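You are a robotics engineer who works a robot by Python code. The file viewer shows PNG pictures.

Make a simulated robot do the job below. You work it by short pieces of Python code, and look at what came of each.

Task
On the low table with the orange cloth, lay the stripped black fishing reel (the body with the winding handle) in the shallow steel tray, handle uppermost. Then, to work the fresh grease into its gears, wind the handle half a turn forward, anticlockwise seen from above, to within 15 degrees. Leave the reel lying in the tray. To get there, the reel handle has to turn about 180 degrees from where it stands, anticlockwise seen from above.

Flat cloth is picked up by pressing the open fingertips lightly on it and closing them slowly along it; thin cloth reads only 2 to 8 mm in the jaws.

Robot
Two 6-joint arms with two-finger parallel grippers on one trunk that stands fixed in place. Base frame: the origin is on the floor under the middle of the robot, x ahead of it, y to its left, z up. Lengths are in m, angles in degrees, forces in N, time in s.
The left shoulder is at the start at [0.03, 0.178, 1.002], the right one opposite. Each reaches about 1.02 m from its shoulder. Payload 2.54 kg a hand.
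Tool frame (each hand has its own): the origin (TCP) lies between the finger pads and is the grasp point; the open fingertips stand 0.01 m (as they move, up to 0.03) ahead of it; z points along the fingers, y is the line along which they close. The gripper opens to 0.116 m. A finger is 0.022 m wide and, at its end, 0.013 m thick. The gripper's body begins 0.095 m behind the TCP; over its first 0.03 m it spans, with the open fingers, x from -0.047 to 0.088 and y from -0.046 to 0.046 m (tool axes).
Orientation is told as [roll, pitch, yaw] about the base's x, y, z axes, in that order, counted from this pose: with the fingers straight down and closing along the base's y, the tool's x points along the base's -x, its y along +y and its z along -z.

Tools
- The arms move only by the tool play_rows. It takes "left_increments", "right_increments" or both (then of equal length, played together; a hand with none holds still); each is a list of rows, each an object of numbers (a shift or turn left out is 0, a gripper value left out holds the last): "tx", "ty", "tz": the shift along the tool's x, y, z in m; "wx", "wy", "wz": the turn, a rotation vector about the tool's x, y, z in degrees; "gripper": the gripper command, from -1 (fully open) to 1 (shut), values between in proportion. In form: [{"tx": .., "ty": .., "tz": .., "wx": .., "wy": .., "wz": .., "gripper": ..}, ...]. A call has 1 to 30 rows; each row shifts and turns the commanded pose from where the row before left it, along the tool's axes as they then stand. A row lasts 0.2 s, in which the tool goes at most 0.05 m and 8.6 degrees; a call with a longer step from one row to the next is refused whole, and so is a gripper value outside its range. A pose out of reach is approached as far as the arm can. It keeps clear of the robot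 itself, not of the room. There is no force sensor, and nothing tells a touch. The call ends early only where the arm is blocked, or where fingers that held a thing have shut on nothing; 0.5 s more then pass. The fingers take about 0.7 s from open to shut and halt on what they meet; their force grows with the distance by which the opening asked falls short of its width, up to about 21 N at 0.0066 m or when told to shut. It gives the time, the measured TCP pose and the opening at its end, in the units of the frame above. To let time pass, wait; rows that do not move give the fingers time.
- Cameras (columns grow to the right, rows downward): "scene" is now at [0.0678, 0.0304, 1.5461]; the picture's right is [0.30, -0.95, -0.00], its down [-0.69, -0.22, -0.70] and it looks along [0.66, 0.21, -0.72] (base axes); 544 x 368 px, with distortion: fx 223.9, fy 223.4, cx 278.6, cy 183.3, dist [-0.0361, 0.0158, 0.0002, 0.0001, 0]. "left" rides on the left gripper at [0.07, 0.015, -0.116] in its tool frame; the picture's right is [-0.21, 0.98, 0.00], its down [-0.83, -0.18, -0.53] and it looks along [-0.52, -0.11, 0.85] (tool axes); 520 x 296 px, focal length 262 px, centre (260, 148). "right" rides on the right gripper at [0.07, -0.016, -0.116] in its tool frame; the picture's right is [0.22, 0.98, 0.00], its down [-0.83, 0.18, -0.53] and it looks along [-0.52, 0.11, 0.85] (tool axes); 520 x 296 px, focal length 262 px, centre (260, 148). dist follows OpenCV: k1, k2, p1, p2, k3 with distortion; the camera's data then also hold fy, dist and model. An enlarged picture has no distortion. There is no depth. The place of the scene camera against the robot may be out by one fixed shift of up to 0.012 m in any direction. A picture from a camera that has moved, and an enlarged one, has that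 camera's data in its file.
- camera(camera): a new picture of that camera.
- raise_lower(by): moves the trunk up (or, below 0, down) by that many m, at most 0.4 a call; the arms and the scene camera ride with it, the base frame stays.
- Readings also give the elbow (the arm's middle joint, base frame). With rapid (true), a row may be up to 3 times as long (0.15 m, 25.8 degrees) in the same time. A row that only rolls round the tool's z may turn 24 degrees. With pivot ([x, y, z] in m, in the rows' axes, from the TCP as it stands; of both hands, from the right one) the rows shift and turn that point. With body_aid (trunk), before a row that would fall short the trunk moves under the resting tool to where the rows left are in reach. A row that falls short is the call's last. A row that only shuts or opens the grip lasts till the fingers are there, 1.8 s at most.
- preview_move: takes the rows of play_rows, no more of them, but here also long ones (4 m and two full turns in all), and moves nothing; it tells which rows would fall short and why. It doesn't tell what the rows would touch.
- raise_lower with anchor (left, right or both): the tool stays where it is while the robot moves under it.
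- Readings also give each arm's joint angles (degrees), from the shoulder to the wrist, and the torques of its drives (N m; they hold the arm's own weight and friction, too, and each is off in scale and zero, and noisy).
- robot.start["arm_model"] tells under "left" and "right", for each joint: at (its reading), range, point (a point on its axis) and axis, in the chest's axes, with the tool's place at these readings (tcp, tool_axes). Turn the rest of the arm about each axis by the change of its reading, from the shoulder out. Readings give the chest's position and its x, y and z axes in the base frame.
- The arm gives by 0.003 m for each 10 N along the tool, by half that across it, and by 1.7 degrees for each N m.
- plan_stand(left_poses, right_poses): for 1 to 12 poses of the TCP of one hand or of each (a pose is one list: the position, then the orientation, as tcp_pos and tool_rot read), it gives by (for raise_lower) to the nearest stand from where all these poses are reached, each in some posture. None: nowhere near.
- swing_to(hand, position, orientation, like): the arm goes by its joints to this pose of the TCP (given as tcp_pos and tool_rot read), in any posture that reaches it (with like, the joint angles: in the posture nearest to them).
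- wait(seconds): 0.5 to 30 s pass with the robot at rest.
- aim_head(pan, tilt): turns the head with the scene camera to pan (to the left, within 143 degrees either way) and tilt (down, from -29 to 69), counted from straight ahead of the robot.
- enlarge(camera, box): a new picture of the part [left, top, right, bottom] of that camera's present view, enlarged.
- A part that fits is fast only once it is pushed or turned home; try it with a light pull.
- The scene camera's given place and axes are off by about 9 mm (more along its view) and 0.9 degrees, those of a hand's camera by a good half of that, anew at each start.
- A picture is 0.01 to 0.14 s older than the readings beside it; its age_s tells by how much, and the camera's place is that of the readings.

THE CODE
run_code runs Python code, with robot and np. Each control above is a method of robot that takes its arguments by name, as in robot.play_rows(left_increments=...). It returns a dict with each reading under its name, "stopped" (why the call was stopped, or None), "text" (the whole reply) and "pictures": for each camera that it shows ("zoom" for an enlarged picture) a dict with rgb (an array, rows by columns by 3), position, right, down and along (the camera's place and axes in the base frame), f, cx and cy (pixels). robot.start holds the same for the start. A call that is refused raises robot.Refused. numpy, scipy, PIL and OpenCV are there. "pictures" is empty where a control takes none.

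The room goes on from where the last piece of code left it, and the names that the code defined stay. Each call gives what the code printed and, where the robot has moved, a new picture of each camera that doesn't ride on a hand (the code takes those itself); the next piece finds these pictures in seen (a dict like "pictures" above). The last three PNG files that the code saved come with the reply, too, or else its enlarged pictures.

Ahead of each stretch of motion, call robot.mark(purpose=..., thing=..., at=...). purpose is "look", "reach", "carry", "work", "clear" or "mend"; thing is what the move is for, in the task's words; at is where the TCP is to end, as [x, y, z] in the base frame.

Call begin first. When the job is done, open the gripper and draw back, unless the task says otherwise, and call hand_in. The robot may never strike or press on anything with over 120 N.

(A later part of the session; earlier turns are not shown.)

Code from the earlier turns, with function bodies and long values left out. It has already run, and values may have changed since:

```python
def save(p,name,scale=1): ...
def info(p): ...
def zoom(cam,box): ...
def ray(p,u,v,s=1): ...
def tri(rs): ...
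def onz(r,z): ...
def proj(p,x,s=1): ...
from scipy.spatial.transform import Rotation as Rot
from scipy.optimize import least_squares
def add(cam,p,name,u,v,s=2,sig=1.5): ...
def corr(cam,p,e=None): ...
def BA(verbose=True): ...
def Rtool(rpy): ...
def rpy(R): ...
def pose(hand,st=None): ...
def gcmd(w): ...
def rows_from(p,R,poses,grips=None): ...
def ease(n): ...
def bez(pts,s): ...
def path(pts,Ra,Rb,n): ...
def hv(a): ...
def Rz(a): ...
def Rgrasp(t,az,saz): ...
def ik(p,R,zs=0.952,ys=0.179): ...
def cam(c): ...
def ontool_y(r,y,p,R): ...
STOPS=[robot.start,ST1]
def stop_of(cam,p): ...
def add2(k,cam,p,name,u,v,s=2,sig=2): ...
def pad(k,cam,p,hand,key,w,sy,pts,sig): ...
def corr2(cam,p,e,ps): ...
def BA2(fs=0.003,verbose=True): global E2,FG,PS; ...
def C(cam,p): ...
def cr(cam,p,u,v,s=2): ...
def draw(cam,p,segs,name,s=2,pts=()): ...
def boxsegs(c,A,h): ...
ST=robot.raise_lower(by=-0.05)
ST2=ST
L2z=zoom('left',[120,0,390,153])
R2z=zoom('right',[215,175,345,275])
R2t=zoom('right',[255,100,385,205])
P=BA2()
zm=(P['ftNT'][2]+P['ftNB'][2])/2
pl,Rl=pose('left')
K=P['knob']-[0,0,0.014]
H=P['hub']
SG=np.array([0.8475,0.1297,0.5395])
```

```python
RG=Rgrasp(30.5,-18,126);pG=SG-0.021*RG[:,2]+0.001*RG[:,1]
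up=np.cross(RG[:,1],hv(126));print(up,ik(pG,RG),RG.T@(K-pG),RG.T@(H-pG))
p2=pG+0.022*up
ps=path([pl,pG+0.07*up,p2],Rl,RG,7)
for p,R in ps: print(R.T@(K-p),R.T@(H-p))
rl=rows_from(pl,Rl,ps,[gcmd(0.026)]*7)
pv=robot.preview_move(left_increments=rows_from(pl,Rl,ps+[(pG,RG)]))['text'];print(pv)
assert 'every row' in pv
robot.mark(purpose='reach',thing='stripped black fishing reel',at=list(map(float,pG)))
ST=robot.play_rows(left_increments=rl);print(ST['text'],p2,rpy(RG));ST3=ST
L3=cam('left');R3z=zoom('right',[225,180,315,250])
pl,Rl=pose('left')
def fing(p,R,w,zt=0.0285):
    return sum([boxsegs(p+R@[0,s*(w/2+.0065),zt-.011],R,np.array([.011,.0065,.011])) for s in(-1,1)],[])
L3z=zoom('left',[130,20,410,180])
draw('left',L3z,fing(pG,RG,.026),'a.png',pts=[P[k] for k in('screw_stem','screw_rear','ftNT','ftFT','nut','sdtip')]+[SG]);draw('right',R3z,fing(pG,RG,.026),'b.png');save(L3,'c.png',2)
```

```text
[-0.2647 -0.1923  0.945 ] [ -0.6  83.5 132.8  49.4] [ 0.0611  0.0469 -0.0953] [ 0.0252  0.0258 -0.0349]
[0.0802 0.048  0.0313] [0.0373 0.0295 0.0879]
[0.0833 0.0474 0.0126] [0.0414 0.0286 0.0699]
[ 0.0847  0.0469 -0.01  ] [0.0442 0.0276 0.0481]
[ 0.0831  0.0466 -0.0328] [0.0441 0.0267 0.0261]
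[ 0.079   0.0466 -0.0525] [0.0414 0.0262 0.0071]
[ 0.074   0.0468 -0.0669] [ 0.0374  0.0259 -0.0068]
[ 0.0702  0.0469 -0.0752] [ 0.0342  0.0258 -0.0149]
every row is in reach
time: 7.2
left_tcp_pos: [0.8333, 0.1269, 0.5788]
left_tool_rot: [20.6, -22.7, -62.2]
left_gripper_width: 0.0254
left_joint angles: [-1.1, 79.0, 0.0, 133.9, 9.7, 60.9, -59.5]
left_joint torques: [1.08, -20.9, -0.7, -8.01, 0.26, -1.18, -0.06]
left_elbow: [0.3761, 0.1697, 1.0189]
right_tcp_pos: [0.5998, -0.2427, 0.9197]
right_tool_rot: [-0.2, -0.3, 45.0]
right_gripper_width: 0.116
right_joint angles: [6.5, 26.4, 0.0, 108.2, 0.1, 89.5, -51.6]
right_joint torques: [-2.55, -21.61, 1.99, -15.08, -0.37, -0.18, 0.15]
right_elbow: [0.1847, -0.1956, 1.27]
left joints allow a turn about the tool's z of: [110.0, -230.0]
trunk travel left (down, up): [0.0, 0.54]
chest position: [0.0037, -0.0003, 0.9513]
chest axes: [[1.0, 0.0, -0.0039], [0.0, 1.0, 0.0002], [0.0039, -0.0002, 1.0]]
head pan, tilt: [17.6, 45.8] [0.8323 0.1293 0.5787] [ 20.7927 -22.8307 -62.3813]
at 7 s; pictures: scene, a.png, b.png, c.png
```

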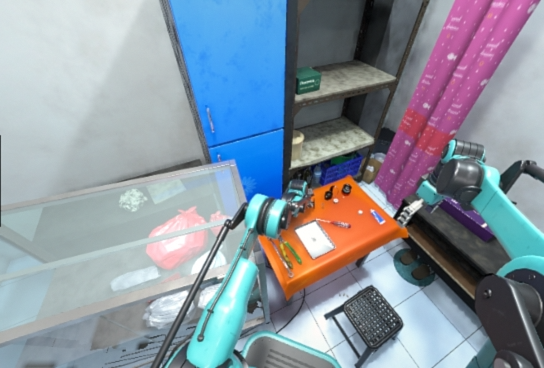

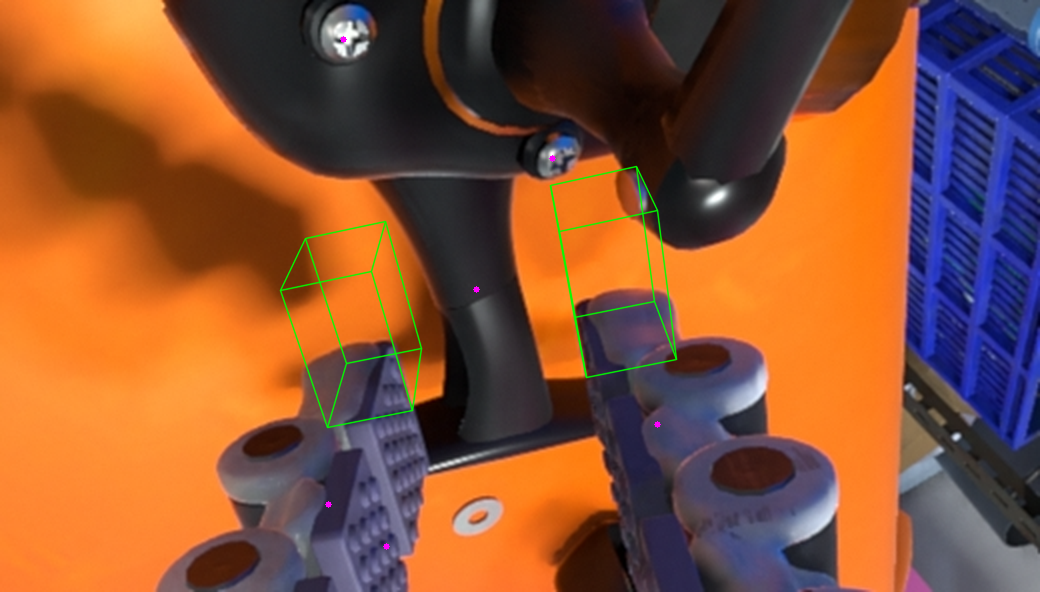

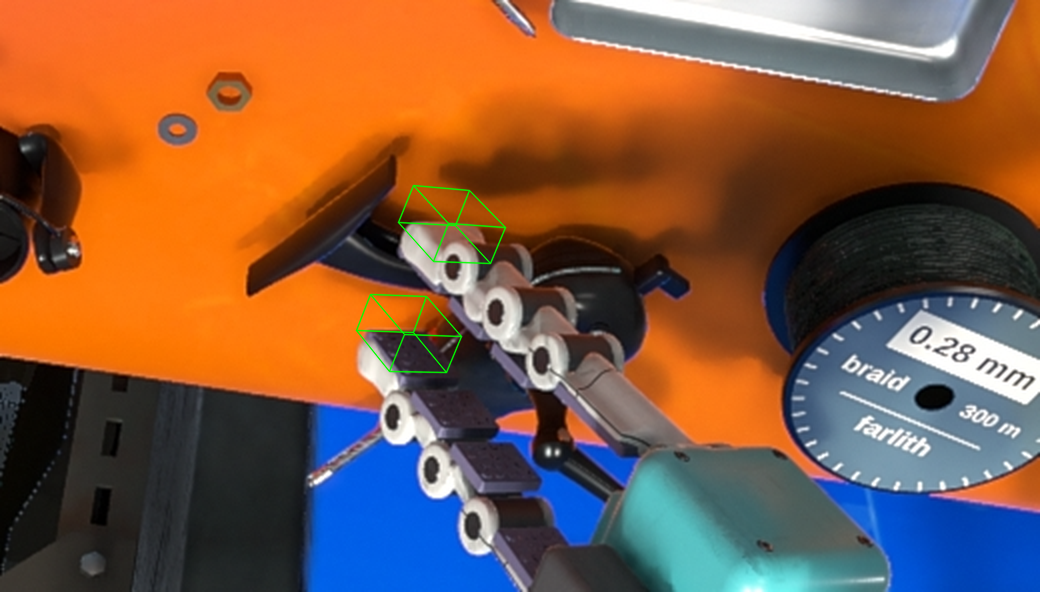

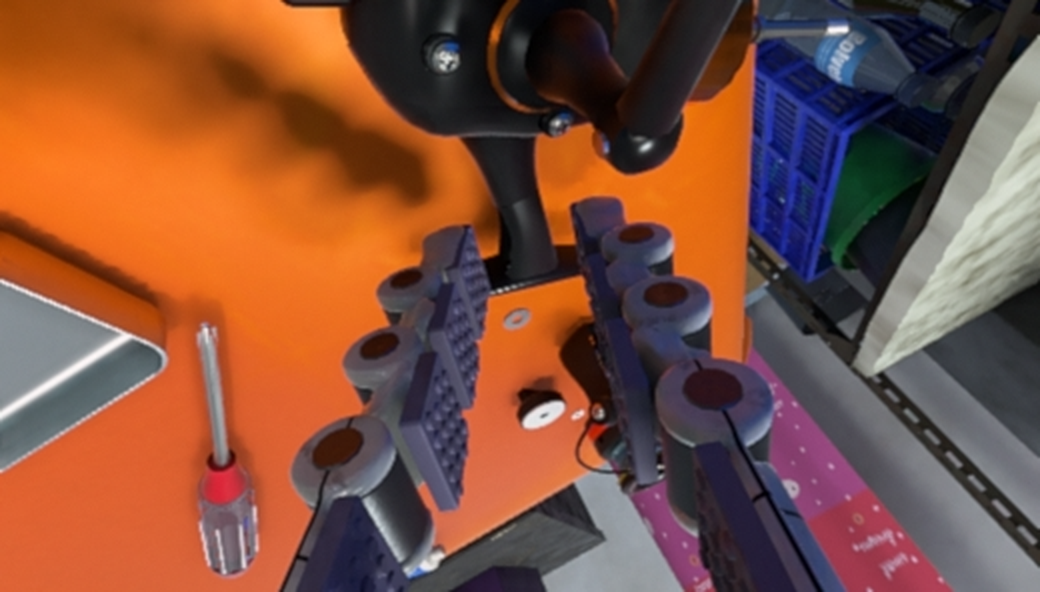

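```python
STOPS.append(ST3)
for k,q in dict(screw_stem=(560,158),screw_rear=(350,38),washer=(477,515)).items(): add2(3,'left',L3z,k,*q,sig=3)
for k,q in dict(cap=(543,411),shaft=(847,28),tFR=(165,358)).items(): add2(3,'left',L3,k,*q,sig=3)
for k,q in dict(nut=(229,94),washer=(177,129),spoolhole=(934,397),shaft=(310,484),ftFT=(248,295),ftNB=(394,155)).items(): add2(3,'right',R3z,k,*q,sig=3)
pad(3,'right',R3z,'left',1,.0254,1,[None,(367,332),(396,379),None],3)
P=BA2();print(PS[:,1])
```

```text
cost 56.98033300833045 245
scene [-0.0045  0.0026  0.0012] [ 0.2281 -0.7327 -1.0325] 0.0001
left [-0.001  -0.0039  0.0167] [0.0052 0.0533 0.0086] 0.0005
right [-0.0035  0.003   0.0054] [-0.0562  0.0634  0.1139] 0.0003
fingers [0.0109 0.0216 0.0071 0.0283 0.0007 0.002  0.0004 0.0021] max pose 0.0006971430406835317
cap [ 0.9277 -0.0114  0.5353] [0.0012 0.0009 0.0018]
footfar [0.8979 0.1063 0.5432] [0.0021 0.0011 0.0026]
footnear [0.8324 0.0897 0.5442] [0.0018 0.001  0.0025]
ftFT [0.8973 0.1055 0.5441] [0.0011 0.0008 0.0016]
ftNB [0.833  0.0898 0.5322] [0.0009 0.0008 0.0016]
ftNT [0.8324 0.09   0.5463] [0.0009 0.0008 0.0016]
hub [0.8303 0.1742 0.5864] [0.0012 0.0008 0.0019]
knob [0.802  0.2247 0.6455] [0.0017 0.0008 0.0021]
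nut [0.8659 0.0485 0.5236] [0.001  0.0007 0.0016]
pivot [0.6022 0.2046 0.5313] [0.001  0.0009 0.0018]
pltip [0.6382 0.2419 0.5278] [0.0016 0.0013 0.003 ]
rotor [0.9545 0.034  0.5421] [0.0017 0.0012 0.0023]
screw_out [0.8381 0.1918 0.5555] [0.0017 0.0008 0.0022]
screw_rear [0.8081 0.1689 0.5557] [0.0009 0.0007 0.0015]
screw_stem [0.8389 0.1598 0.5542] [0.0009 0.0007 0.0015]
sdtip [0.7722 0.0729 0.5308] [0.0009 0.0007 0.0015]
shaft [0.9365 0.1969 0.537 ] [0.0013 0.0009 0.0017]
spoolhole [0.7293 0.2373 0.5664] [0.0009 0.0009 0.0016]
tFL [0.6757 0.1557 0.5389] [0.0012 0.0011 0.0022]
tFR [0.7624 0.0682 0.5391] [0.0009 0.0009 0.0016]
tNL [0.5522 0.0322 0.5364] [0.0011 0.001  0.0021]
tNR [ 0.64   -0.055   0.5376] [0.001 0.001 0.002]
washer [0.8892 0.0533 0.5213] [0.001  0.0008 0.0016]
[[-0.0005 -0.0006  0.0004  0.0024  0.0003  0.0003]
 [ 0.0004  0.0007  0.0003 -0.0013  0.0005 -0.0014]
 [ 0.0002 -0.     -0.0006  0.0004  0.0003  0.0002]
 [-0.0001 -0.      0.0002 -0.0005  0.0009  0.0002]]
at 7 s; pictures: none, as the robot has not moved
```

```python
pl,Rl=pose('left')
pG=pG+[0.0001,0.0002,0]
rl=rows_from(pl,Rl,path([pl,pG],Rl,RG,4))
pv=robot.preview_move(left_increments=rl)['text'];print(pv)
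assert 'every row' in pv
ST=robot.play_rows(left_increments=rl);print(ST['stopped'],ST['left_tcp_pos'],ST['left_tool_rot'],ST['left_joint angles'],ST['left_joint torques'],pG)
L4a=cam('left');save(L4a,'a.png',2)
if not ST['stopped'] and np.linalg.norm(pose('left')[0]-pG)<0.003:
    ST=robot.play_rows(left_increments=[{'gripper':gcmd(0.018)},{'gripper':gcmd(0.013)},{'gripper':1}]);print(ST['text'])
ST4=ST
L4=cam('left');R4z=zoom('right',[225,180,315,250])
draw('left',L4,[],'b.png',pts=[P[k] for k in('screw_stem','screw_rear','screw_out','shaft','hub','sdtip')]);draw('right',R4z,[],'c.png',pts=[P[k] for k in('ftNB','ftFT','shaft','hub')])
```

```text
every row is in reach
None [0.8385, 0.135, 0.5567] [21.0, -22.9, -62.4] [-0.5, 82.6, 0.0, 133.8, 9.9, 60.7, -60.3] [1.21, -21.1, -0.84, -7.79, 0.21, -0.97, -0.03] [0.8382 0.1337 0.5579]
time: 9.5
left_tcp_pos: [0.8381, 0.1353, 0.5561]
left_tool_rot: [20.8, -22.7, -62.3]
left_gripper_width: 0.0159
left_joint angles: [-0.4, 82.8, 0.0, 133.8, 9.9, 60.8, -60.3]
left_joint torques: [0.4, -21.85, -0.63, -8.49, 0.31, -1.06, 0.02]
left_elbow: [0.3822, 0.1733, 0.9974]
right_tcp_pos: [0.5999, -0.2426, 0.9196]
right_tool_rot: [-0.2, -0.3, 45.0]
right_gripper_width: 0.116
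right_joint angles: [6.5, 26.4, 0.0, 108.2, 0.1, 89.5, -51.6]
right_joint torques: [-1.86, -22.69, 1.12, -14.73, -0.28, -0.33, 0.23]
right_elbow: [0.1847, -0.1956, 1.27]
left joints allow a turn about the tool's z of: [110.0, -230.0]
trunk travel left (down, up): [0.0, 0.54]
chest position: [0.0037, -0.0003, 0.9513]
chest axes: [[1.0, 0.0, -0.004], [0.0, 1.0, 0.0002], [0.004, -0.0002, 1.0]]
head pan, tilt: [17.6, 45.8]
at 10 s; pictures: scene, a.png, b.png, c.png
```

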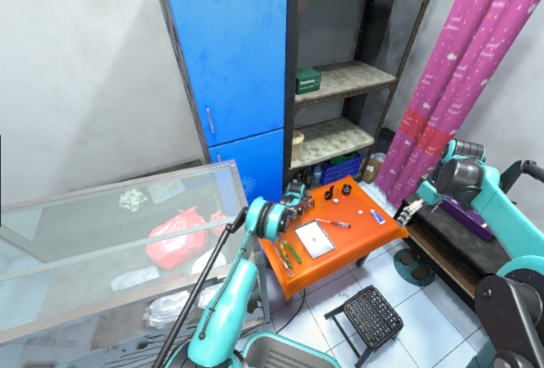

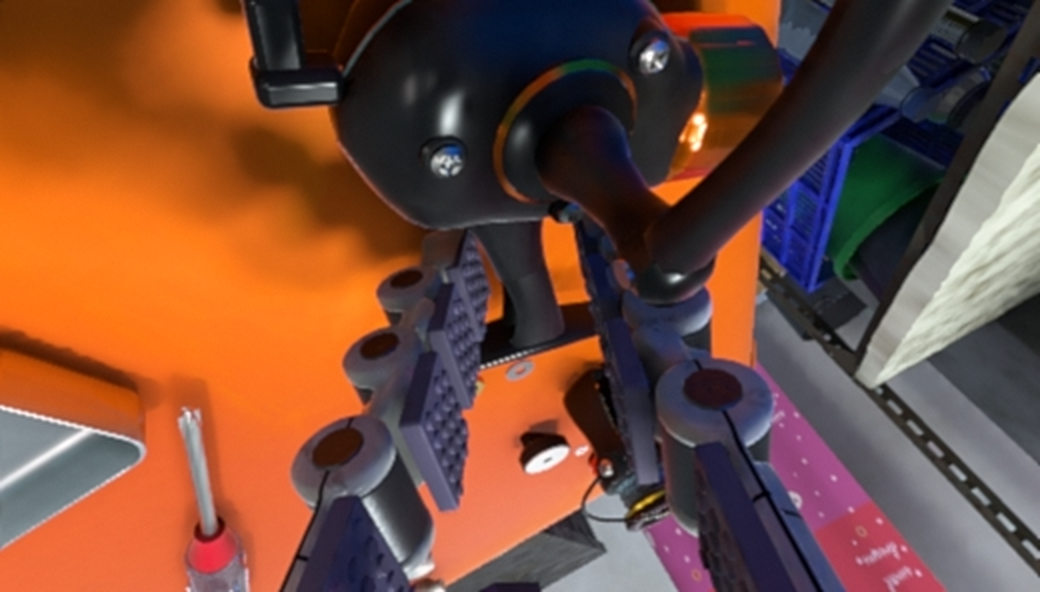

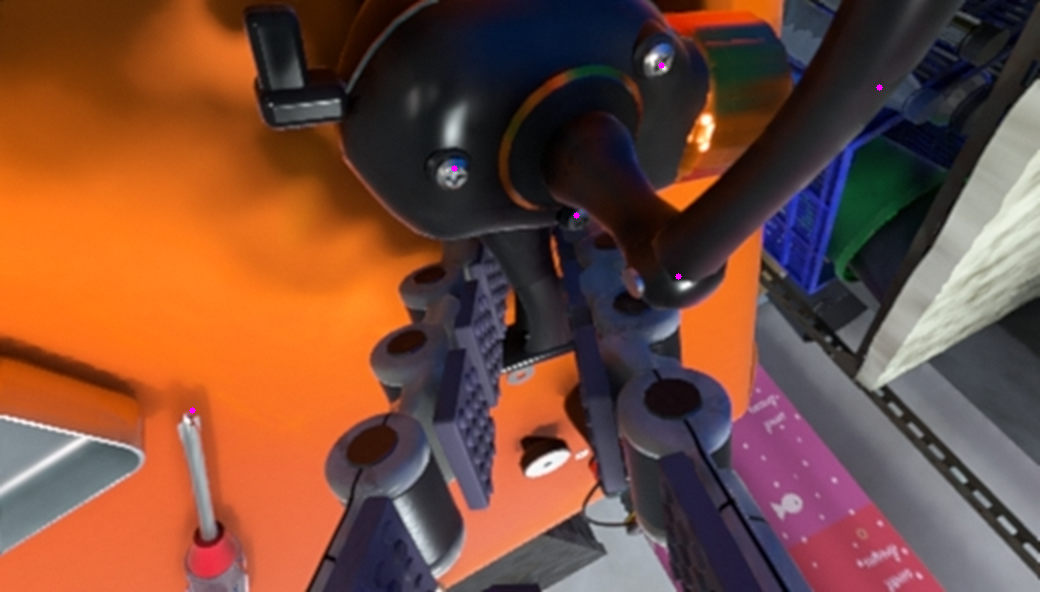

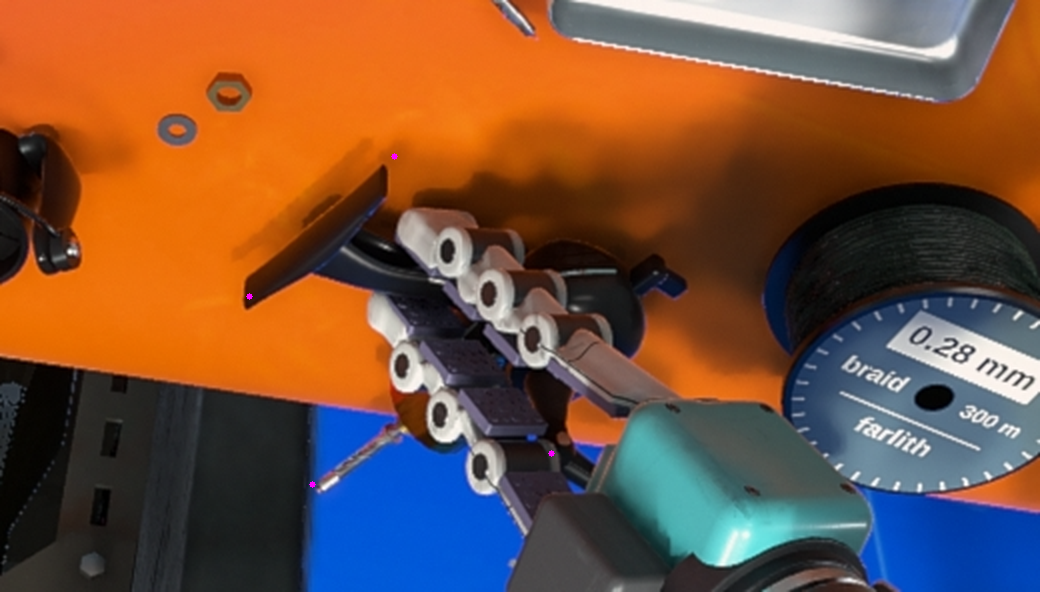

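```python
pl,Rl=pose('left');pl4,Rl4=pl,Rl
robot.mark(purpose='carry',thing='stripped black fishing reel',at=[0.643,0.017,0.558])
p5=pl+[-0.02,-0.012,0.045]
rl=rows_from(pl,Rl,path([pl,pl+[0,0,0.035],p5],Rl,Rz(3)@Rl,6))
ST=robot.play_rows(left_increments=rl);print(ST['text']);ST5=ST
pl,Rl=pose('left')
mv=lambda x: pl+Rl@Rl4.T@(x-pl4)
L5=cam('left');R5z=zoom('right',[225,185,325,265]);S5z=zoom('scene',[280,180,330,225])
draw('left',L5,[],'a.png',pts=[mv(P[k]) for k in('screw_stem','screw_rear','screw_out','shaft','hub')]);draw('right',R5z,[],'b.png',pts=[mv(P[k]) for k in('ftNB','ftFT','shaft','hub')]);save(S5z,'c.png',2)
```

```text
time: 11.2
left_tcp_pos: [0.8172, 0.1228, 0.6003]
left_tool_rot: [20.8, -23.0, -59.7]
left_gripper_width: 0.015
left_joint angles: [-1.9, 73.6, 0.0, 136.3, 7.9, 60.2, -55.7]
left_joint torques: [0.64, -21.83, -0.71, -8.44, 0.21, -1.43, -0.04]
left_elbow: [0.368, 0.1659, 1.055]
right_tcp_pos: [0.5999, -0.2427, 0.9195]
right_tool_rot: [-0.2, -0.3, 45.0]
right_gripper_width: 0.116
right_joint angles: [6.5, 26.4, 0.0, 108.2, 0.1, 89.5, -51.5]
right_joint torques: [-2.23, -22.05, 1.17, -14.66, -0.27, -0.27, 0.18]
right_elbow: [0.1847, -0.1956, 1.27]
left joints allow a turn about the tool's z of: [110.0, -220.0]
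trunk travel left (down, up): [0.0, 0.54]
chest position: [0.0038, -0.0003, 0.9513]
chest axes: [[1.0, 0.0, -0.0041], [0.0, 1.0, 0.0002], [0.0041, -0.0002, 1.0]]
head pan, tilt: [17.6, 45.8]
at 11 s; pictures: scene, a.png, b.png, c.png
```

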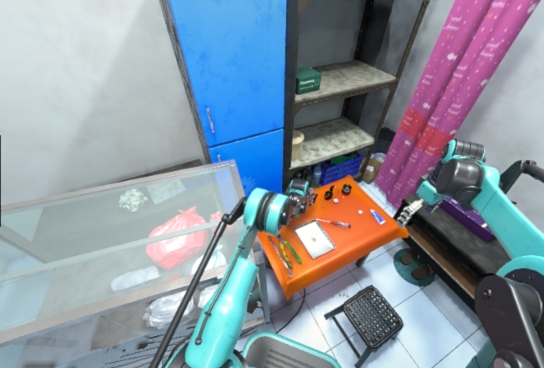

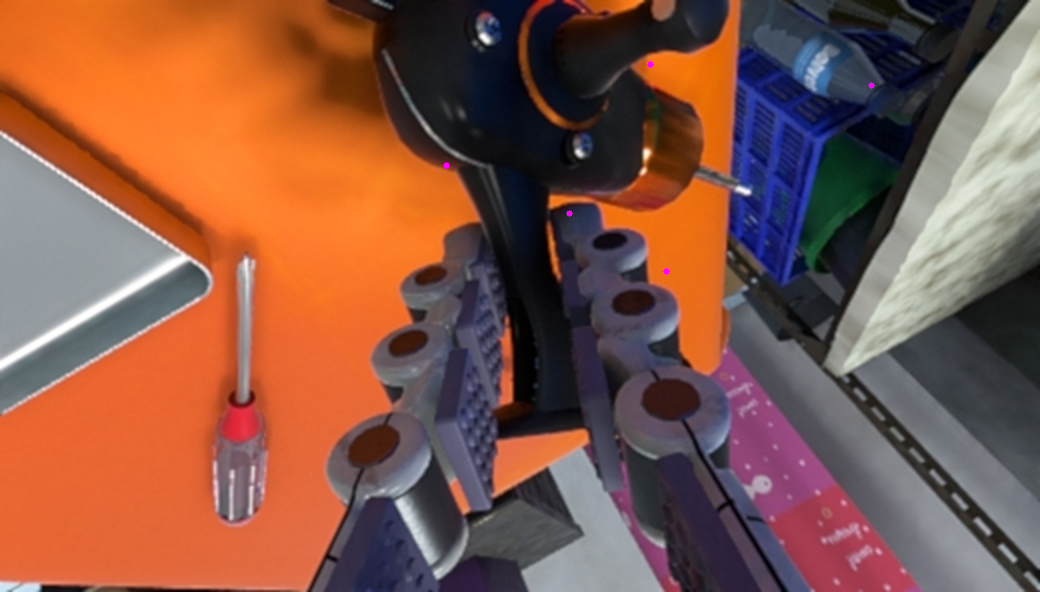

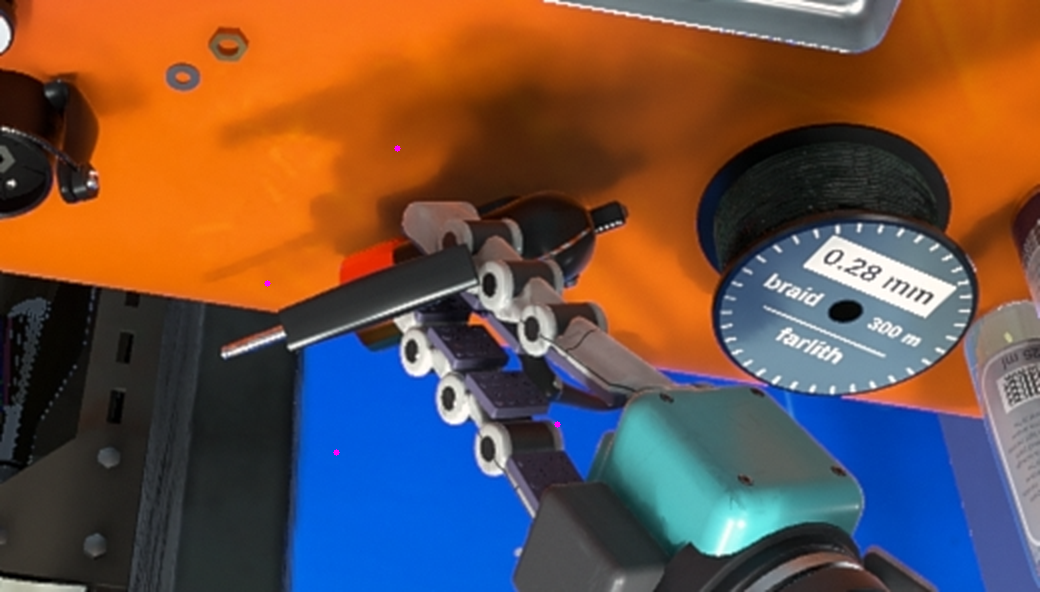

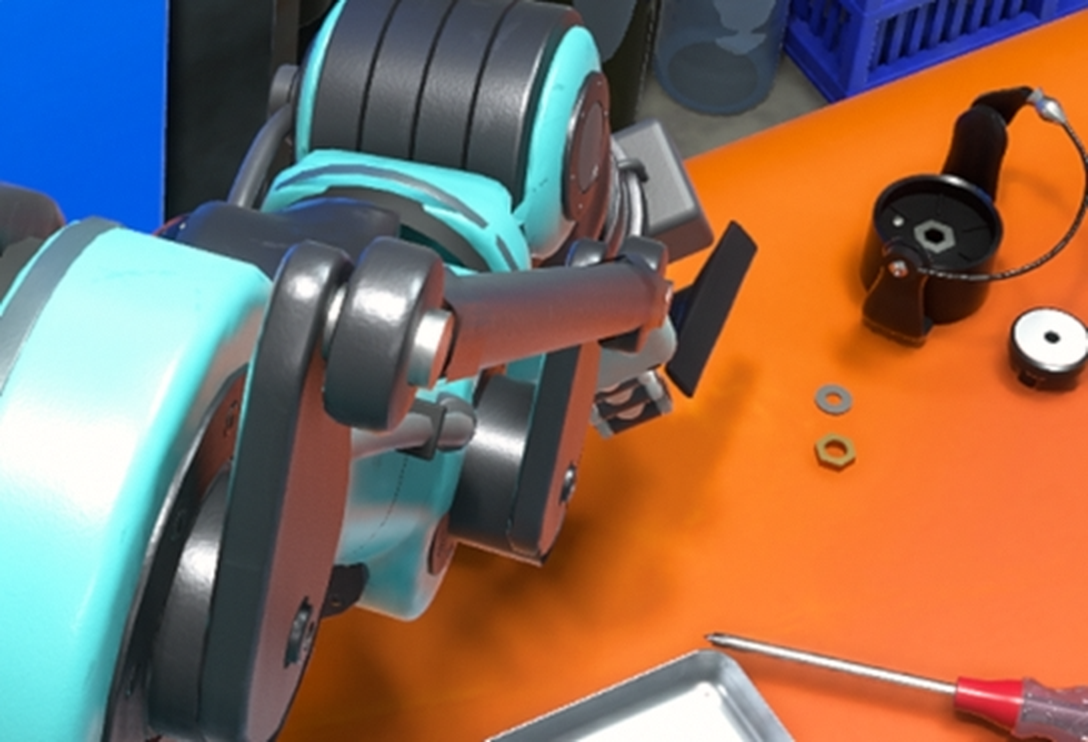

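```python
O0=np.array([P['hub'][0],P['hub'][1],0.5392])
hd0=np.degrees(np.arctan2(*(P['ftFT']-P['ftNT'])[[1,0]]));print(hd0)
M={k:Rz(-hd0)@(P[k]-O0) for k in('screw_stem','screw_rear','screw_out','shaft','hub','ftNB','ftNT','ftFT','knob')}
M['ftFB']=M['ftFT']+M['ftNB']-M['ftNT']
for k in M: print(k,M[k])
def fitreel(obs,x0=None):
    x0=np.r_[O0,0,0,np.radians(hd0)] if x0 is None else x0
    ob=[(C(c,p),M[k],np.array(q)) for c,p,d in obs for k,q in d.items()]
    def res(x):
        R=Rot.from_rotvec(x[3:]).as_matrix()
        return np.concatenate([(proj(p,x[:3]+R@m,2)-q)*((x[:3]+R@m-p['position'])@p['along'])/(2*p['f'])*1000 for p,m,q in ob])
    so=least_squares(res,x0);R=Rot.from_rotvec(so.x[3:])
    print('res mm',so.fun.round(1));print('origin',so.x[:3],'rpy',R.as_euler('xyz',degrees=True))
    return so.x[:3],R.as_matrix()
o5,Q5=fitreel([('left',L5,dict(screw_rear=(487,27),screw_stem=(583,147),shaft=(751,191))),('right',R5z,dict(ftNB=(470,248),ftNT=(479,284),ftFT=(290,350),ftFB=(280,313),shaft=(222,353))),('scene',S5z,dict(ftFT=(733,221),ftFB=(757,250),ftNB=(691,397),ftNT=(667,370)))])
for k in M: print(k,o5+Q5@M[k])
mS=Rz(-hd0)@(SG-O0);print('stem pt in tool',Rl.T@(o5+Q5@mS-pl),Rl4.T@(SG-pl4))
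print('rot in tool',np.degrees(Rot.from_matrix((Rl.T@Q5)@(Rl4.T@Rz(hd0)).T).as_rotvec()))
for m in [(0,.023,0),(0,.02,-.01),(0,.012,-.018),(.045,.005,-.014)]: print(m,o5+Q5@m)
L5b=cam('left');save(L5b,'a.png',2);print(np.abs(L5b['rgb'].astype(int)-L5['rgb']).mean())
```

```text
13.38301898608197
screw_stem [ 0.005 -0.016  0.015]
screw_rear [-0.0228 -0.      0.0165]
screw_out [0.0116 0.0153 0.0163]
shaft [ 0.1085 -0.0025 -0.0022]
hub [0.     0.     0.0472]
ftNB [-0.0169 -0.0828 -0.007 ]
ftNT [-0.0175 -0.0824  0.0071]
ftFT [ 0.0492 -0.0824  0.0049]
knob [-0.0159  0.0557  0.1063]
ftFB [ 0.0498 -0.0828 -0.0092]
res mm [ 0.4  1.  -0.4  0.7 -0.1 -0.2 -1.3 -1.5  1.5  0.9  0.7  0.4 -1.3 -1.4
  0.6  0.3 -0.5 -0.1  0.7 -0.4 -0.3  0.1 -1.9 -0.4]
origin [0.8229 0.1542 0.5594] rpy [-45.0195  -1.6379  -5.2369]
screw_stem [0.8272 0.1531 0.5814]
screw_rear [0.8009 0.1679 0.5704]
screw_out [0.8365 0.1753 0.5604]
shaft [0.9306 0.141  0.5628]
hub [0.825  0.1875 0.5928]
ftNB [0.7987 0.0927 0.6125]
ftNT [0.7988 0.1029 0.6222]
ftFT [0.8651 0.0953 0.6225]
knob [0.8166 0.2698 0.5947]
ftFB [0.8651 0.085  0.6129]
stem pt in tool [-0.0028  0.0023  0.0103] [-0.0022 -0.0014  0.0197]
rot in tool [ 24.3322 -43.0795  -3.249 ]
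(0, 0.023, 0) [0.8249 0.1703 0.5431]
(0, 0.02, -0.01) [0.8242 0.1611 0.5382]
(0, 0.012, -0.018) [0.8231 0.1499 0.5382]
(0.045, 0.005, -0.014) [0.8675 0.1437 0.5473]
9.991982848232848
at 11 s; pictures: a.png
```

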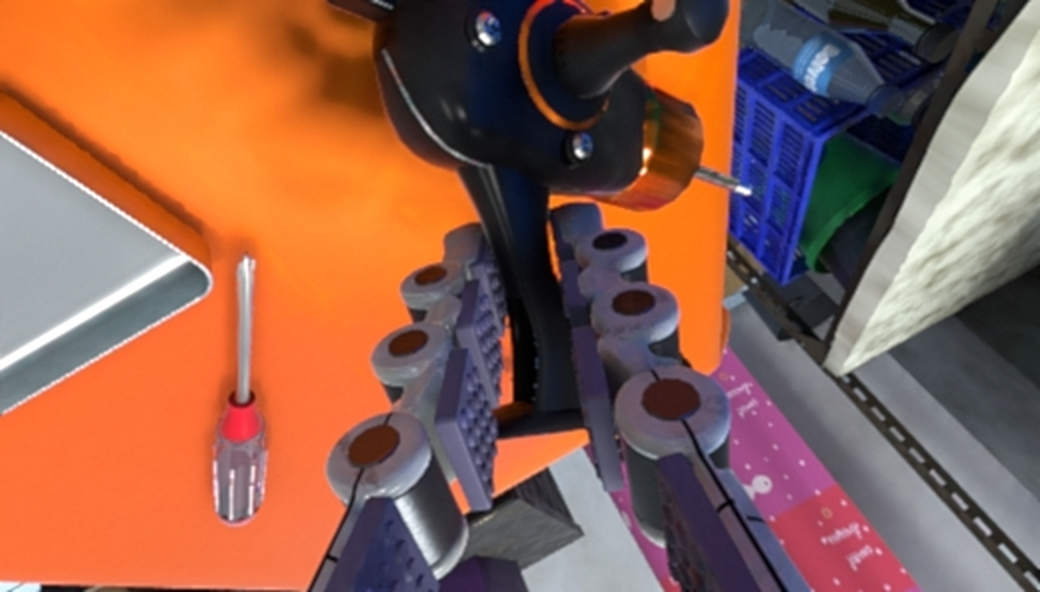

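```python
pl5,Rl5=pose('left')
# pose right after closing
o4,Q4=fitreel([('left',L4,dict(screw_rear=(451,174),screw_out=(657,60),screw_stem=(573,220))),('right',R4z,dict(ftNB=(384,165),ftNT=(387,197),ftFT=(246,308),shaft=(317,492)))])
A0=(Rl4.T@(o4-pl4),Rl4.T@Q4);A1=(Rl5.T@(o5-pl5),Rl5.T@Q5)
dR=A1[1]@A0[1].T;dt=A1[0]-dR@A0[0];rv=Rot.from_matrix(dR).as_rotvec();ang=np.linalg.norm(rv);ax=rv/ang
c=np.linalg.lstsq(np.eye(3)-dR,dt,rcond=1e-6)[0];c=c-ax*c[1]/ax[1]
print('axis',ax,np.degrees(ang),'pt',c,'slide',dt@ax,'in reel',A0[1].T@(c-A0[0]),A0[1].T@ax)
TC=np.mean([P[k] for k in('tFL','tFR','tNL','tNR')],0);thd=np.degrees(np.arctan2(*(P['tFL']+P['tFR']-P['tNL']-P['tNR'])[[1,0]]));print(TC,thd)
tu,tv=hv(thd),hv(thd+90)
OF=TC-0.031*tu+0.030*tv;OF[2]=0.5392+0.001
RF=Rz(thd-hd0)@Rl4;pF=OF+Rz(thd-hd0)@(pl4-O0);print(pF,rpy(RF),ik(pF,RF))
body=np.array([(u,.022*np.cos(a)**.6,-.018*np.sin(a)**.6) for u in(-.018,0,.012) for a in np.linspace(0,np.pi/2-1e-6,7)]+[(.048,-.003+.017*np.cos(a),-.017*np.sin(a)) for a in np.linspace(0,np.pi/2,5)])
def lowf(p,R,w=.015): return min((p+R@[x,y,.0283])[2] for x in(-.011,.011) for y in(-w/2-.013,w/2+.013))
for s in [0,.2,.4,.5,.6,.8,1]:
    R=RF@Rot.from_rotvec(-s*rv).as_matrix();p=pF+RF@c-R@c
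    o=p+R@A1[0];Q=R@A1[1]
    print(s,'reel rpy',Rot.from_matrix(Q).as_euler('xyz',degrees=True).round(1),'origin uv',np.array([(o-OF)@tu,(o-OF)@tv]),'body low',(o+body@Q.T)[:,2].min().round(4),'finger low',round(lowf(p,R),4),ik(p,R))
```

```text
res mm [-0.2 -0.2 -0.3  0.7  0.9 -0.4  0.2 -0.4  0.1 -0.1 -0.1  0.4  0.2 -0.2]
origin [0.8302 0.1733 0.5393] rpy [-1.9719 -0.8386 15.2087]
axis [ 0.502  -0.8648 -0.0105] 48.77013584572586 pt [0.0082 0.     0.0167] slide -0.0014843883740903172 in reel [ 0.0031 -0.0359 -0.0021] [-0.875   0.1801 -0.4493]
[0.6576 0.0503 0.538 ] 45.10545186377482
[0.6415 0.0204 0.5571] [ 20.8    -22.7    -30.5776] [-21.   68.7 162.6  94. ]
0 reel rpy [-44.8  -1.5  23.9] origin uv [ 0.0126 -0.0109] body low 0.4929 finger low 0.5217 [-21.   68.7 162.6  94. ]
0.2 reel rpy [-36.3   0.   28.3] origin uv [ 0.0109 -0.0071] body low 0.4983 finger low 0.5204 [-23.5  70.3 156.4  86.1]
0.4 reel rpy [-27.7   0.9  33. ] origin uv [ 0.0088 -0.0042] body low 0.5039 finger low 0.5193 [-25.5  73.7 149.9  76.1]
0.5 reel rpy [-23.4   1.   35.3] origin uv [ 0.0076 -0.0031] body low 0.5068 finger low 0.5189 [-26.3  76.1 146.5  70.3]
0.6 reel rpy [-19.1   1.   37.7] origin uv [ 0.0064 -0.0022] body low 0.5099 finger low 0.5185 [-26.9  79.  142.9  63.9]
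0.8 reel rpy [-10.5   0.4  42.4] origin uv [ 0.0038 -0.0011] body low 0.5165 finger low 0.5155 [-27.8  86.6 134.9  48.4]
1 reel rpy [-2.  -0.8 46.9] origin uv [ 0.0009 -0.0011] body low 0.5227 finger low 0.5131 [-28.2  98.4 123.4  25. ]
at 11 s; pictures: none, as the robot has not moved
```

```python
def setpose(s,h,du=0,dv=0,yaw=0):
    R=Rz(yaw)@RF@Rot.from_rotvec(-s*rv).as_matrix()
    return pF+RF@c-R@c+[0,0,h]+du*tu+dv*tv,R
p6,R6=setpose(.45,.042,-.005,.006,4)
pl,Rl=pose('left')
ps=path([pl,pl+[-0.015,-0.03,0.04],p6+[0.02,0.01,0.04],p6],Rl,R6,16)
for p,R in ps[::2]+ps[-1:]:
    o=p+R@A1[0];Q=R@A1[1];print(o,(o+body@Q.T)[:,2].min().round(3),'knob',o+Q@(M['knob']-[0,0,.014]),ik(p,R))
rl=rows_from(pl,Rl,ps)
pv=robot.preview_move(left_increments=rows_from(pl,Rl,ps+[(pF,RF)]))['text'];print(pv)
assert 'every row' in pv
robot.mark(purpose='carry',thing='stripped black fishing reel',at=list(map(float,pF)))
ST=robot.play_rows(left_increments=rl);print(ST['text'],p6);ST6=ST
pl,Rl=pose('left');o=pl+Rl@A1[0];Q=Rl@A1[1]
L6=cam('left');R6z=zoom('right',[255,105,375,205]);S6z=zoom('scene',[280,205,345,270])
pts=[o+Q@M[k] for k in M]
draw('left',L6,[],'a.png',pts=pts[:4]+[P[k] for k in('tFL','tFR','tNL','tNR')]);draw('right',R6z,[],'b.png',pts=pts);draw('scene',S6z,[],'c.png',pts=pts)
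```

```text
[0.8203 0.1518 0.5633] 0.54 knob [0.811  0.2571 0.5898] [ -2.6  73.8 135.9  62.1]
[0.8079 0.1433 0.5737] 0.551 knob [0.7916 0.2469 0.6035] [ -4.8  71.4 136.4  64.9]
[0.7821 0.1289 0.5845] 0.562 knob [0.7561 0.229  0.6191] [ -8.2  68.3 138.   69.7]
[0.7427 0.1096 0.5918] 0.569 knob [0.706  0.204  0.6321] [-12.6  65.4 140.7  75.3]
[0.6973 0.0888 0.5931] 0.571 knob [0.6503 0.1757 0.6392] [-17.4  63.8 143.4  79.6]
[0.6571 0.0711 0.5884] 0.566 knob [0.6014 0.1494 0.6399] [-21.6  64.2 145.3  81.1]
[0.63   0.0593 0.5801] 0.558 knob [0.5678 0.1294 0.6359] [-24.4  66.  146.   79.9]
[0.6164 0.0534 0.5718] 0.55 knob [0.5502 0.1171 0.6304] [-25.8  68.2 145.7  77.5]
[0.6132 0.052  0.5686] 0.547 knob [0.5459 0.1136 0.6282] [-26.2  69.1 145.5  76.4]
every row is in reach
time: 14.9
left_tcp_pos: [0.6408, 0.0148, 0.5972]
left_tool_rot: [30.2, -5.4, -18.1]
left_gripper_width: 0.015
left_joint angles: [-26.3, 68.7, 0.0, 145.6, -30.6, 89.3, 9.9]
left_joint torques: [0.36, -19.02, -0.65, -6.81, -1.34, 0.2, 0.01]
left_elbow: [0.3236, 0.0319, 1.0837]
right_tcp_pos: [0.5982, -0.2422, 0.9192]
right_tool_rot: [-0.1, -0.3, 45.0]
right_gripper_width: 0.116
right_joint angles: [6.5, 26.4, 0.0, 108.2, 0.1, 89.5, -51.5]
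right_joint torques: [-2.51, -22.66, 0.9, -15.43, -0.29, -0.23, 0.2]
right_elbow: [0.1861, -0.1944, 1.2684]
left joints allow a turn about the tool's z of: [180.0, -160.0]
trunk travel left (down, up): [0.0, 0.54]
chest position: [0.0027, -0.0001, 0.9516]
chest axes: [[1.0, 0.0, -0.0037], [0.0, 1.0, 0.001], [0.0037, -0.001, 1.0]]
head pan, tilt: [17.6, 45.8] [0.6392 0.017  0.5967]
at 15 s; pictures: scene, a.png, b.png, c.png
```

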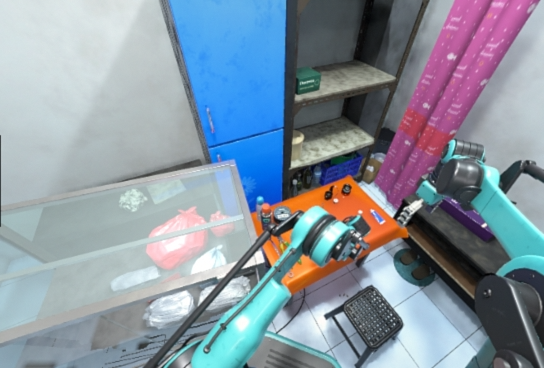

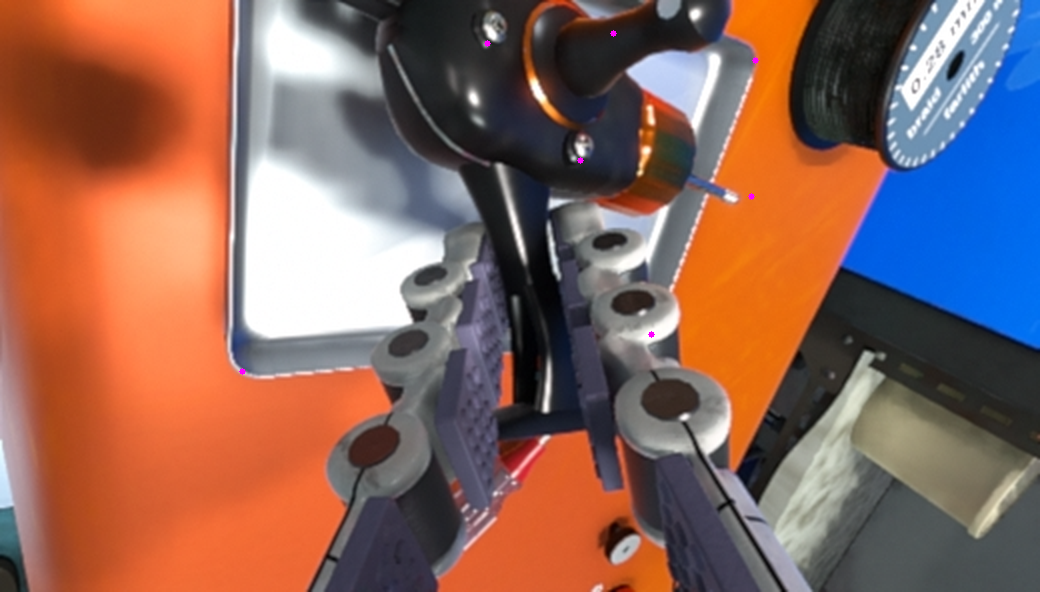

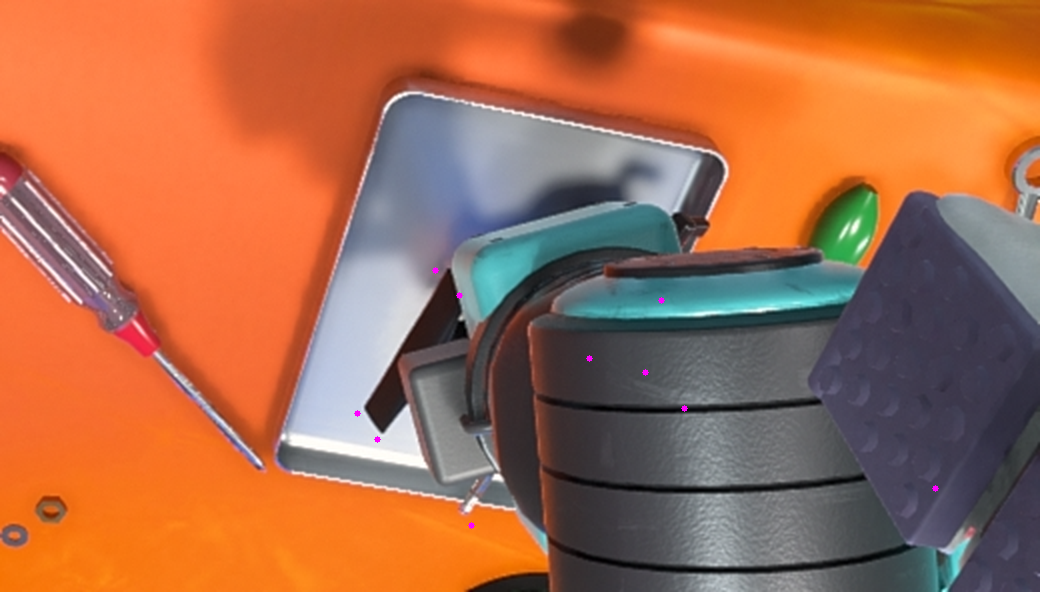

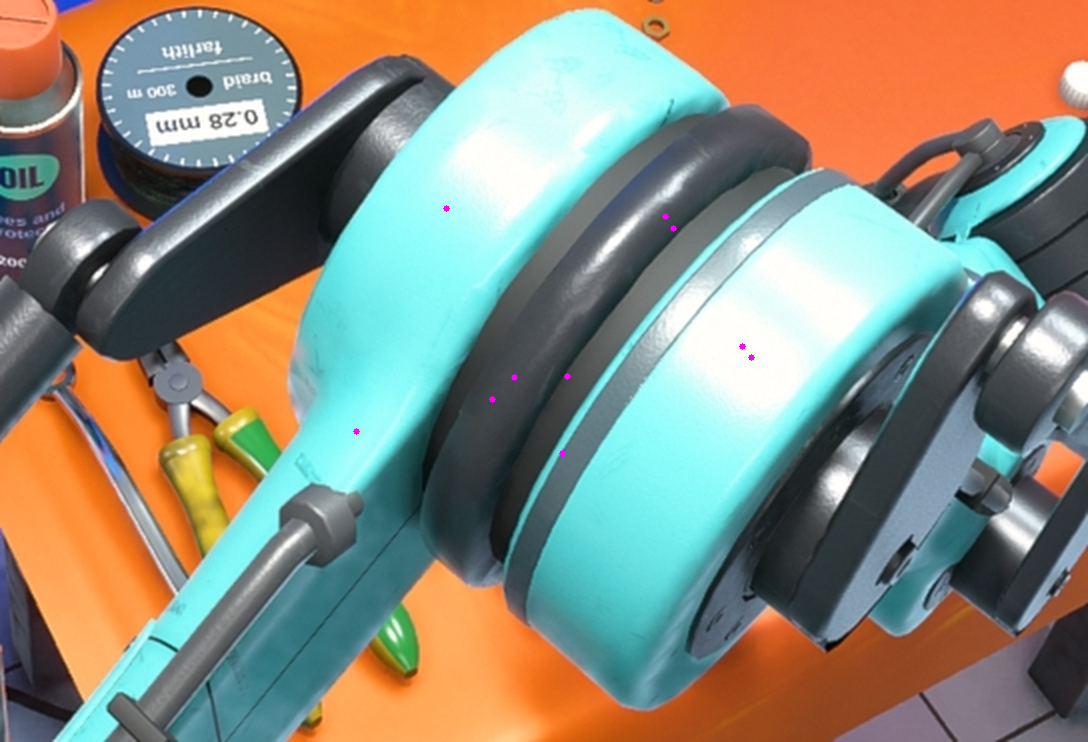

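```python
def x0of(o,Q): return np.r_[o,Rot.from_matrix(Q).as_rotvec()]
o6,Q6=fitreel([('left',L6,dict(screw_rear=(493,26),screw_stem=(582,147),shaft=(738,198))),('right',R6z,dict(ftNB=(448,270),ftFT=(383,433),ftFB=(364,407),shaft=(463,514)))],x0of(o,Q))
def intray(o,Q):
    for k,m in list(M.items())+[('belly',np.array([0,.023,0])),('lever',np.array([-.046,.018,0]))]:
        if k[:2] in('ft','sh','be','le'):
            x=o+Q@m-TC;print(k,np.array([x@tu,x@tv,x[2]]))
intray(o6,Q6)
pl,Rl=pose('left')
keys=[(.45,.035,-.005,.005,4),(.45,.026,-.005,.004,4),(.44,.020,-.005,.003,4),(.41,.017,-.004,.003,3.7),(.36,.0145,-.004,.002,3.2),(.3,.012,-.003,.002,2.6),(.23,.0095,-.002,.001,1.8),(.16,.0075,-.001,.001,1),(.1,.006,0,0,.5)]
ps=[setpose(*k) for k in keys]
ST=robot.play_rows(left_increments=rows_from(pl,Rl,ps));print(ST['text'],ps[-1][0]);ST7=ST
L7=cam('left');R7z=zoom('right',[255,105,375,205])
pts=[OF+Rz(thd)@M[k] for k in M]
draw('left',L7,[],'a.png',pts=pts[:4]+[P[k] for k in('tFL','tFR','tNL','tNR')]);draw('right',R7z,[],'b.png',pts=pts+[P[k] for k in('tFL','tFR','tNL','tNR')])
```

```text
res mm [ 0.1 -0.3 -0.3 -0.  -0.4  0.1  0.4 -0.2 -0.2  0.5 -0.8  0.   0.5  0.3]
origin [0.6134 0.0517 0.5673] rpy [-27.1175   2.4049  36.1114]
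shaft [0.0764 0.0122 0.0239]
ftNB [-0.0576 -0.0411  0.0615]
ftNT [-0.0566 -0.0345  0.0738]
ftFT [ 0.009  -0.0459  0.0691]
ftFB [ 0.008  -0.0525  0.0567]
belly [-0.0274  0.0526  0.0188]
lever [-0.0734  0.0554  0.023 ]
time: 17.5
left_tcp_pos: [0.6409, 0.0185, 0.5648]
left_tool_rot: [22.8, -18.4, -28.6]
left_gripper_width: 0.0153
left_joint angles: [-22.5, 67.7, 0.0, 159.4, -22.1, 70.5, 1.6]
left_joint torques: [1.79, -16.44, -0.79, -4.53, -0.63, -0.64, 0.0]
left_elbow: [0.3308, 0.0537, 1.0871]
right_tcp_pos: [0.598, -0.2421, 0.9193]
right_tool_rot: [-0.1, -0.3, 45.0]
right_gripper_width: 0.116
right_joint angles: [6.5, 26.5, 0.0, 108.2, 0.1, 89.5, -51.5]
right_joint torques: [-3.14, -22.22, 1.7, -14.84, -0.28, -0.22, 0.21]
right_elbow: [0.1894, -0.1967, 1.2656]
left joints allow a turn about the tool's z of: [170.0, -170.0]
trunk travel left (down, up): [0.0, 0.54]
chest position: [0.0022, 0.0, 0.9516]
chest axes: [[1.0, 0.0, -0.0031], [0.0, 1.0, 0.001], [0.0031, -0.001, 1.0]]
head pan, tilt: [17.6, 45.8] [0.6426 0.0193 0.5628]
at 17 s; pictures: scene, a.png, b.png
```

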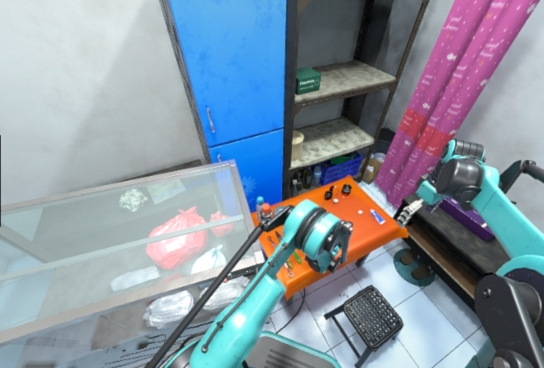

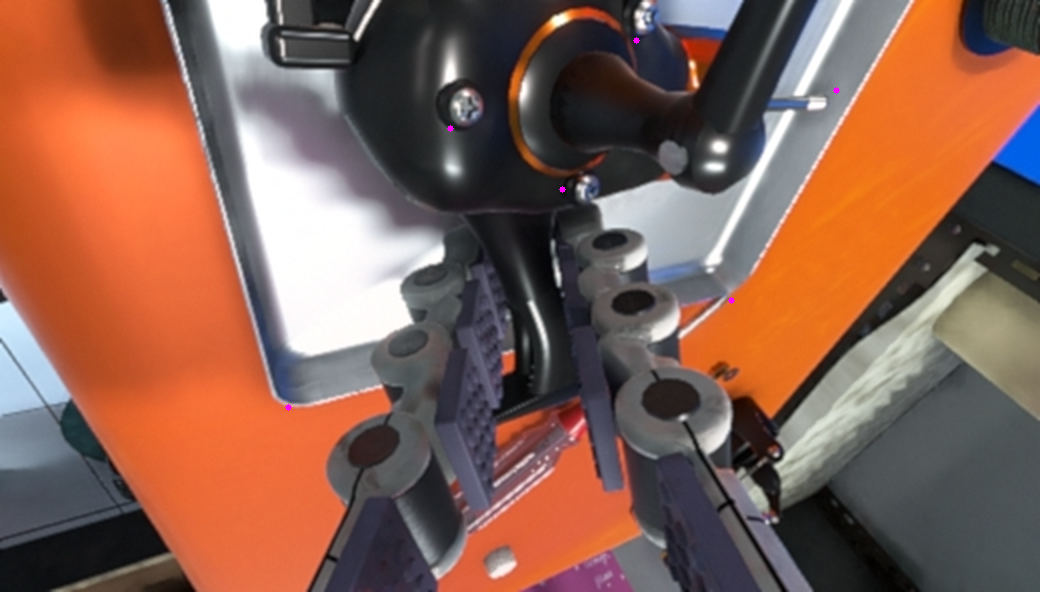

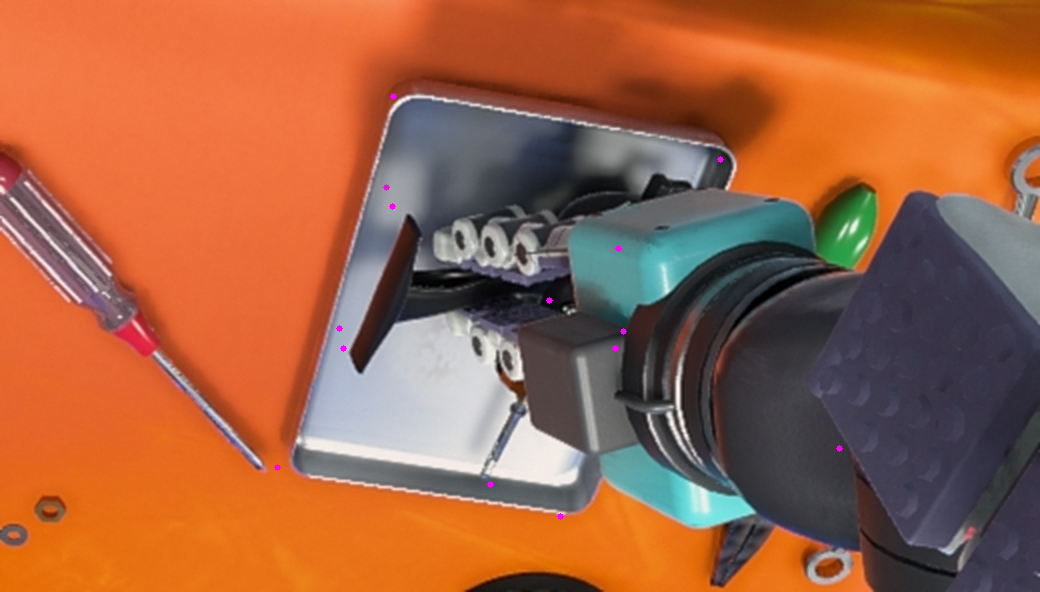

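```python
o7,Q7=fitreel([('left',L7,dict(screw_rear=(466,106),screw_stem=(588,188),screw_out=(647,15),shaft=(826,103))),('right',R7z,dict(ftNB=(408,214),ftNT=(421,236),ftFT=(359,373),ftFB=(350,352),shaft=(485,476)))],x0of(OF,Rz(thd)))
TM={k:Rz(-thd)@(P[k]-TC) for k in('tFL','tFR','tNL','tNR')};TC0,thd0=TC.copy(),thd
def fittray(obs):
    def res(x):
        return np.concatenate([(np.r_[x[:2],TC0[2]]+Rz(x[2])@TM[k]-onz(cr(c_,p,*q),P[k][2]))[:2]*1000 for c_,p,d in obs for k,q in d.items()])
    so=least_squares(res,[TC0[0],TC0[1],thd0]);print('tray',so.x,so.fun.round(1));return np.r_[so.x[:2],TC0[2]],so.x[2]
TC,thd=fittray([('right',R7z,dict(tFR=(295,471),tFL=(583,510),tNL=(732,151),tNR=(399,100))),('left',L7,dict(tNR=(282,402),tFR=(738,290)))])
tu,tv=hv(thd),hv(thd+90);intray(o7,Q7)
pl,Rl=pose('left');print('finger low',lowf(pl,Rl),'stem in tool',Rl.T@(o7+Q7@mS-pl),'body low',(o7+body@Q7.T)[:,2].min())
print('knob',Rl.T@(o7+Q7@(M['knob']-[0,0,.014])-pl),'hub',Rl.T@(o7+Q7@M['hub']-pl), 'pivot z',(pl+Rl@c)[2])
```

```text
res mm [-0.3  0.2 -0.7  0.3  0.3 -0.3 -0.2 -0.5  0.1  0.1  0.4  0.4  0.2  0.4
 -0.9 -0.8 -0.2  0.8]
origin [0.6112 0.0495 0.5467] rpy [-13.1434   3.5527  42.4256]
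tray [ 0.6527  0.0524 46.8298] [-0.4 -0.8  1.6  0.3  0.5 -0.3 -0.8 -0.9  1.3  0.6 -2.2  1. ]
shaft [0.0772 0.017  0.0004]
ftNB [-0.0529 -0.0525  0.0218]
ftNT [-0.0524 -0.0489  0.0353]
ftFT [ 0.0138 -0.0545  0.0291]
ftFB [ 0.0133 -0.0581  0.0155]
belly [-0.0291  0.0506  0.0035]
lever [-0.0752  0.0493  0.0075]
finger low 0.5290349561841801 stem in tool [-0.0023  0.001   0.0098] body low 0.5265915150791217
knob [ 0.0907  0.0611 -0.0756] hub [ 0.0388  0.0341 -0.0315] pivot z 0.5475994714365808
at 17 s; pictures: none, as the robot has not moved
```

```python
def rigid(p,R,ctr,Rw,d): return ctr+Rw@(p-ctr)+d,Rw@R
pl,Rl=pose('left');ez=np.array([0,0,1.])
ps=[rigid(pl,Rl,o7,Rz(4.4*f),0.0065*f*tv+h*ez) for f,h in[(0.05,.002),(.3,.003),(.65,.0035),(1,.0035)]]
ST=robot.play_rows(left_increments=rows_from(pl,Rl,ps));print(ST['left_tcp_pos'],ST['left_tool_rot'],ST['left_gripper_width'],ps[-1][0]);ST8=ST
L8=cam('left');R8z=zoom('right',[255,105,375,205])
pts=[TC+Rz(thd)@TM[k] for k in TM]
draw('left',L8,[],'a.png',pts=pts);draw('right',R8z,[],'b.png',pts=pts)
```

```text
[0.6405, 0.0267, 0.5656] [22.4, -18.9, -24.2] 0.0153 [0.6384 0.0253 0.5683]
at 19 s; pictures: scene, a.png, b.png
```

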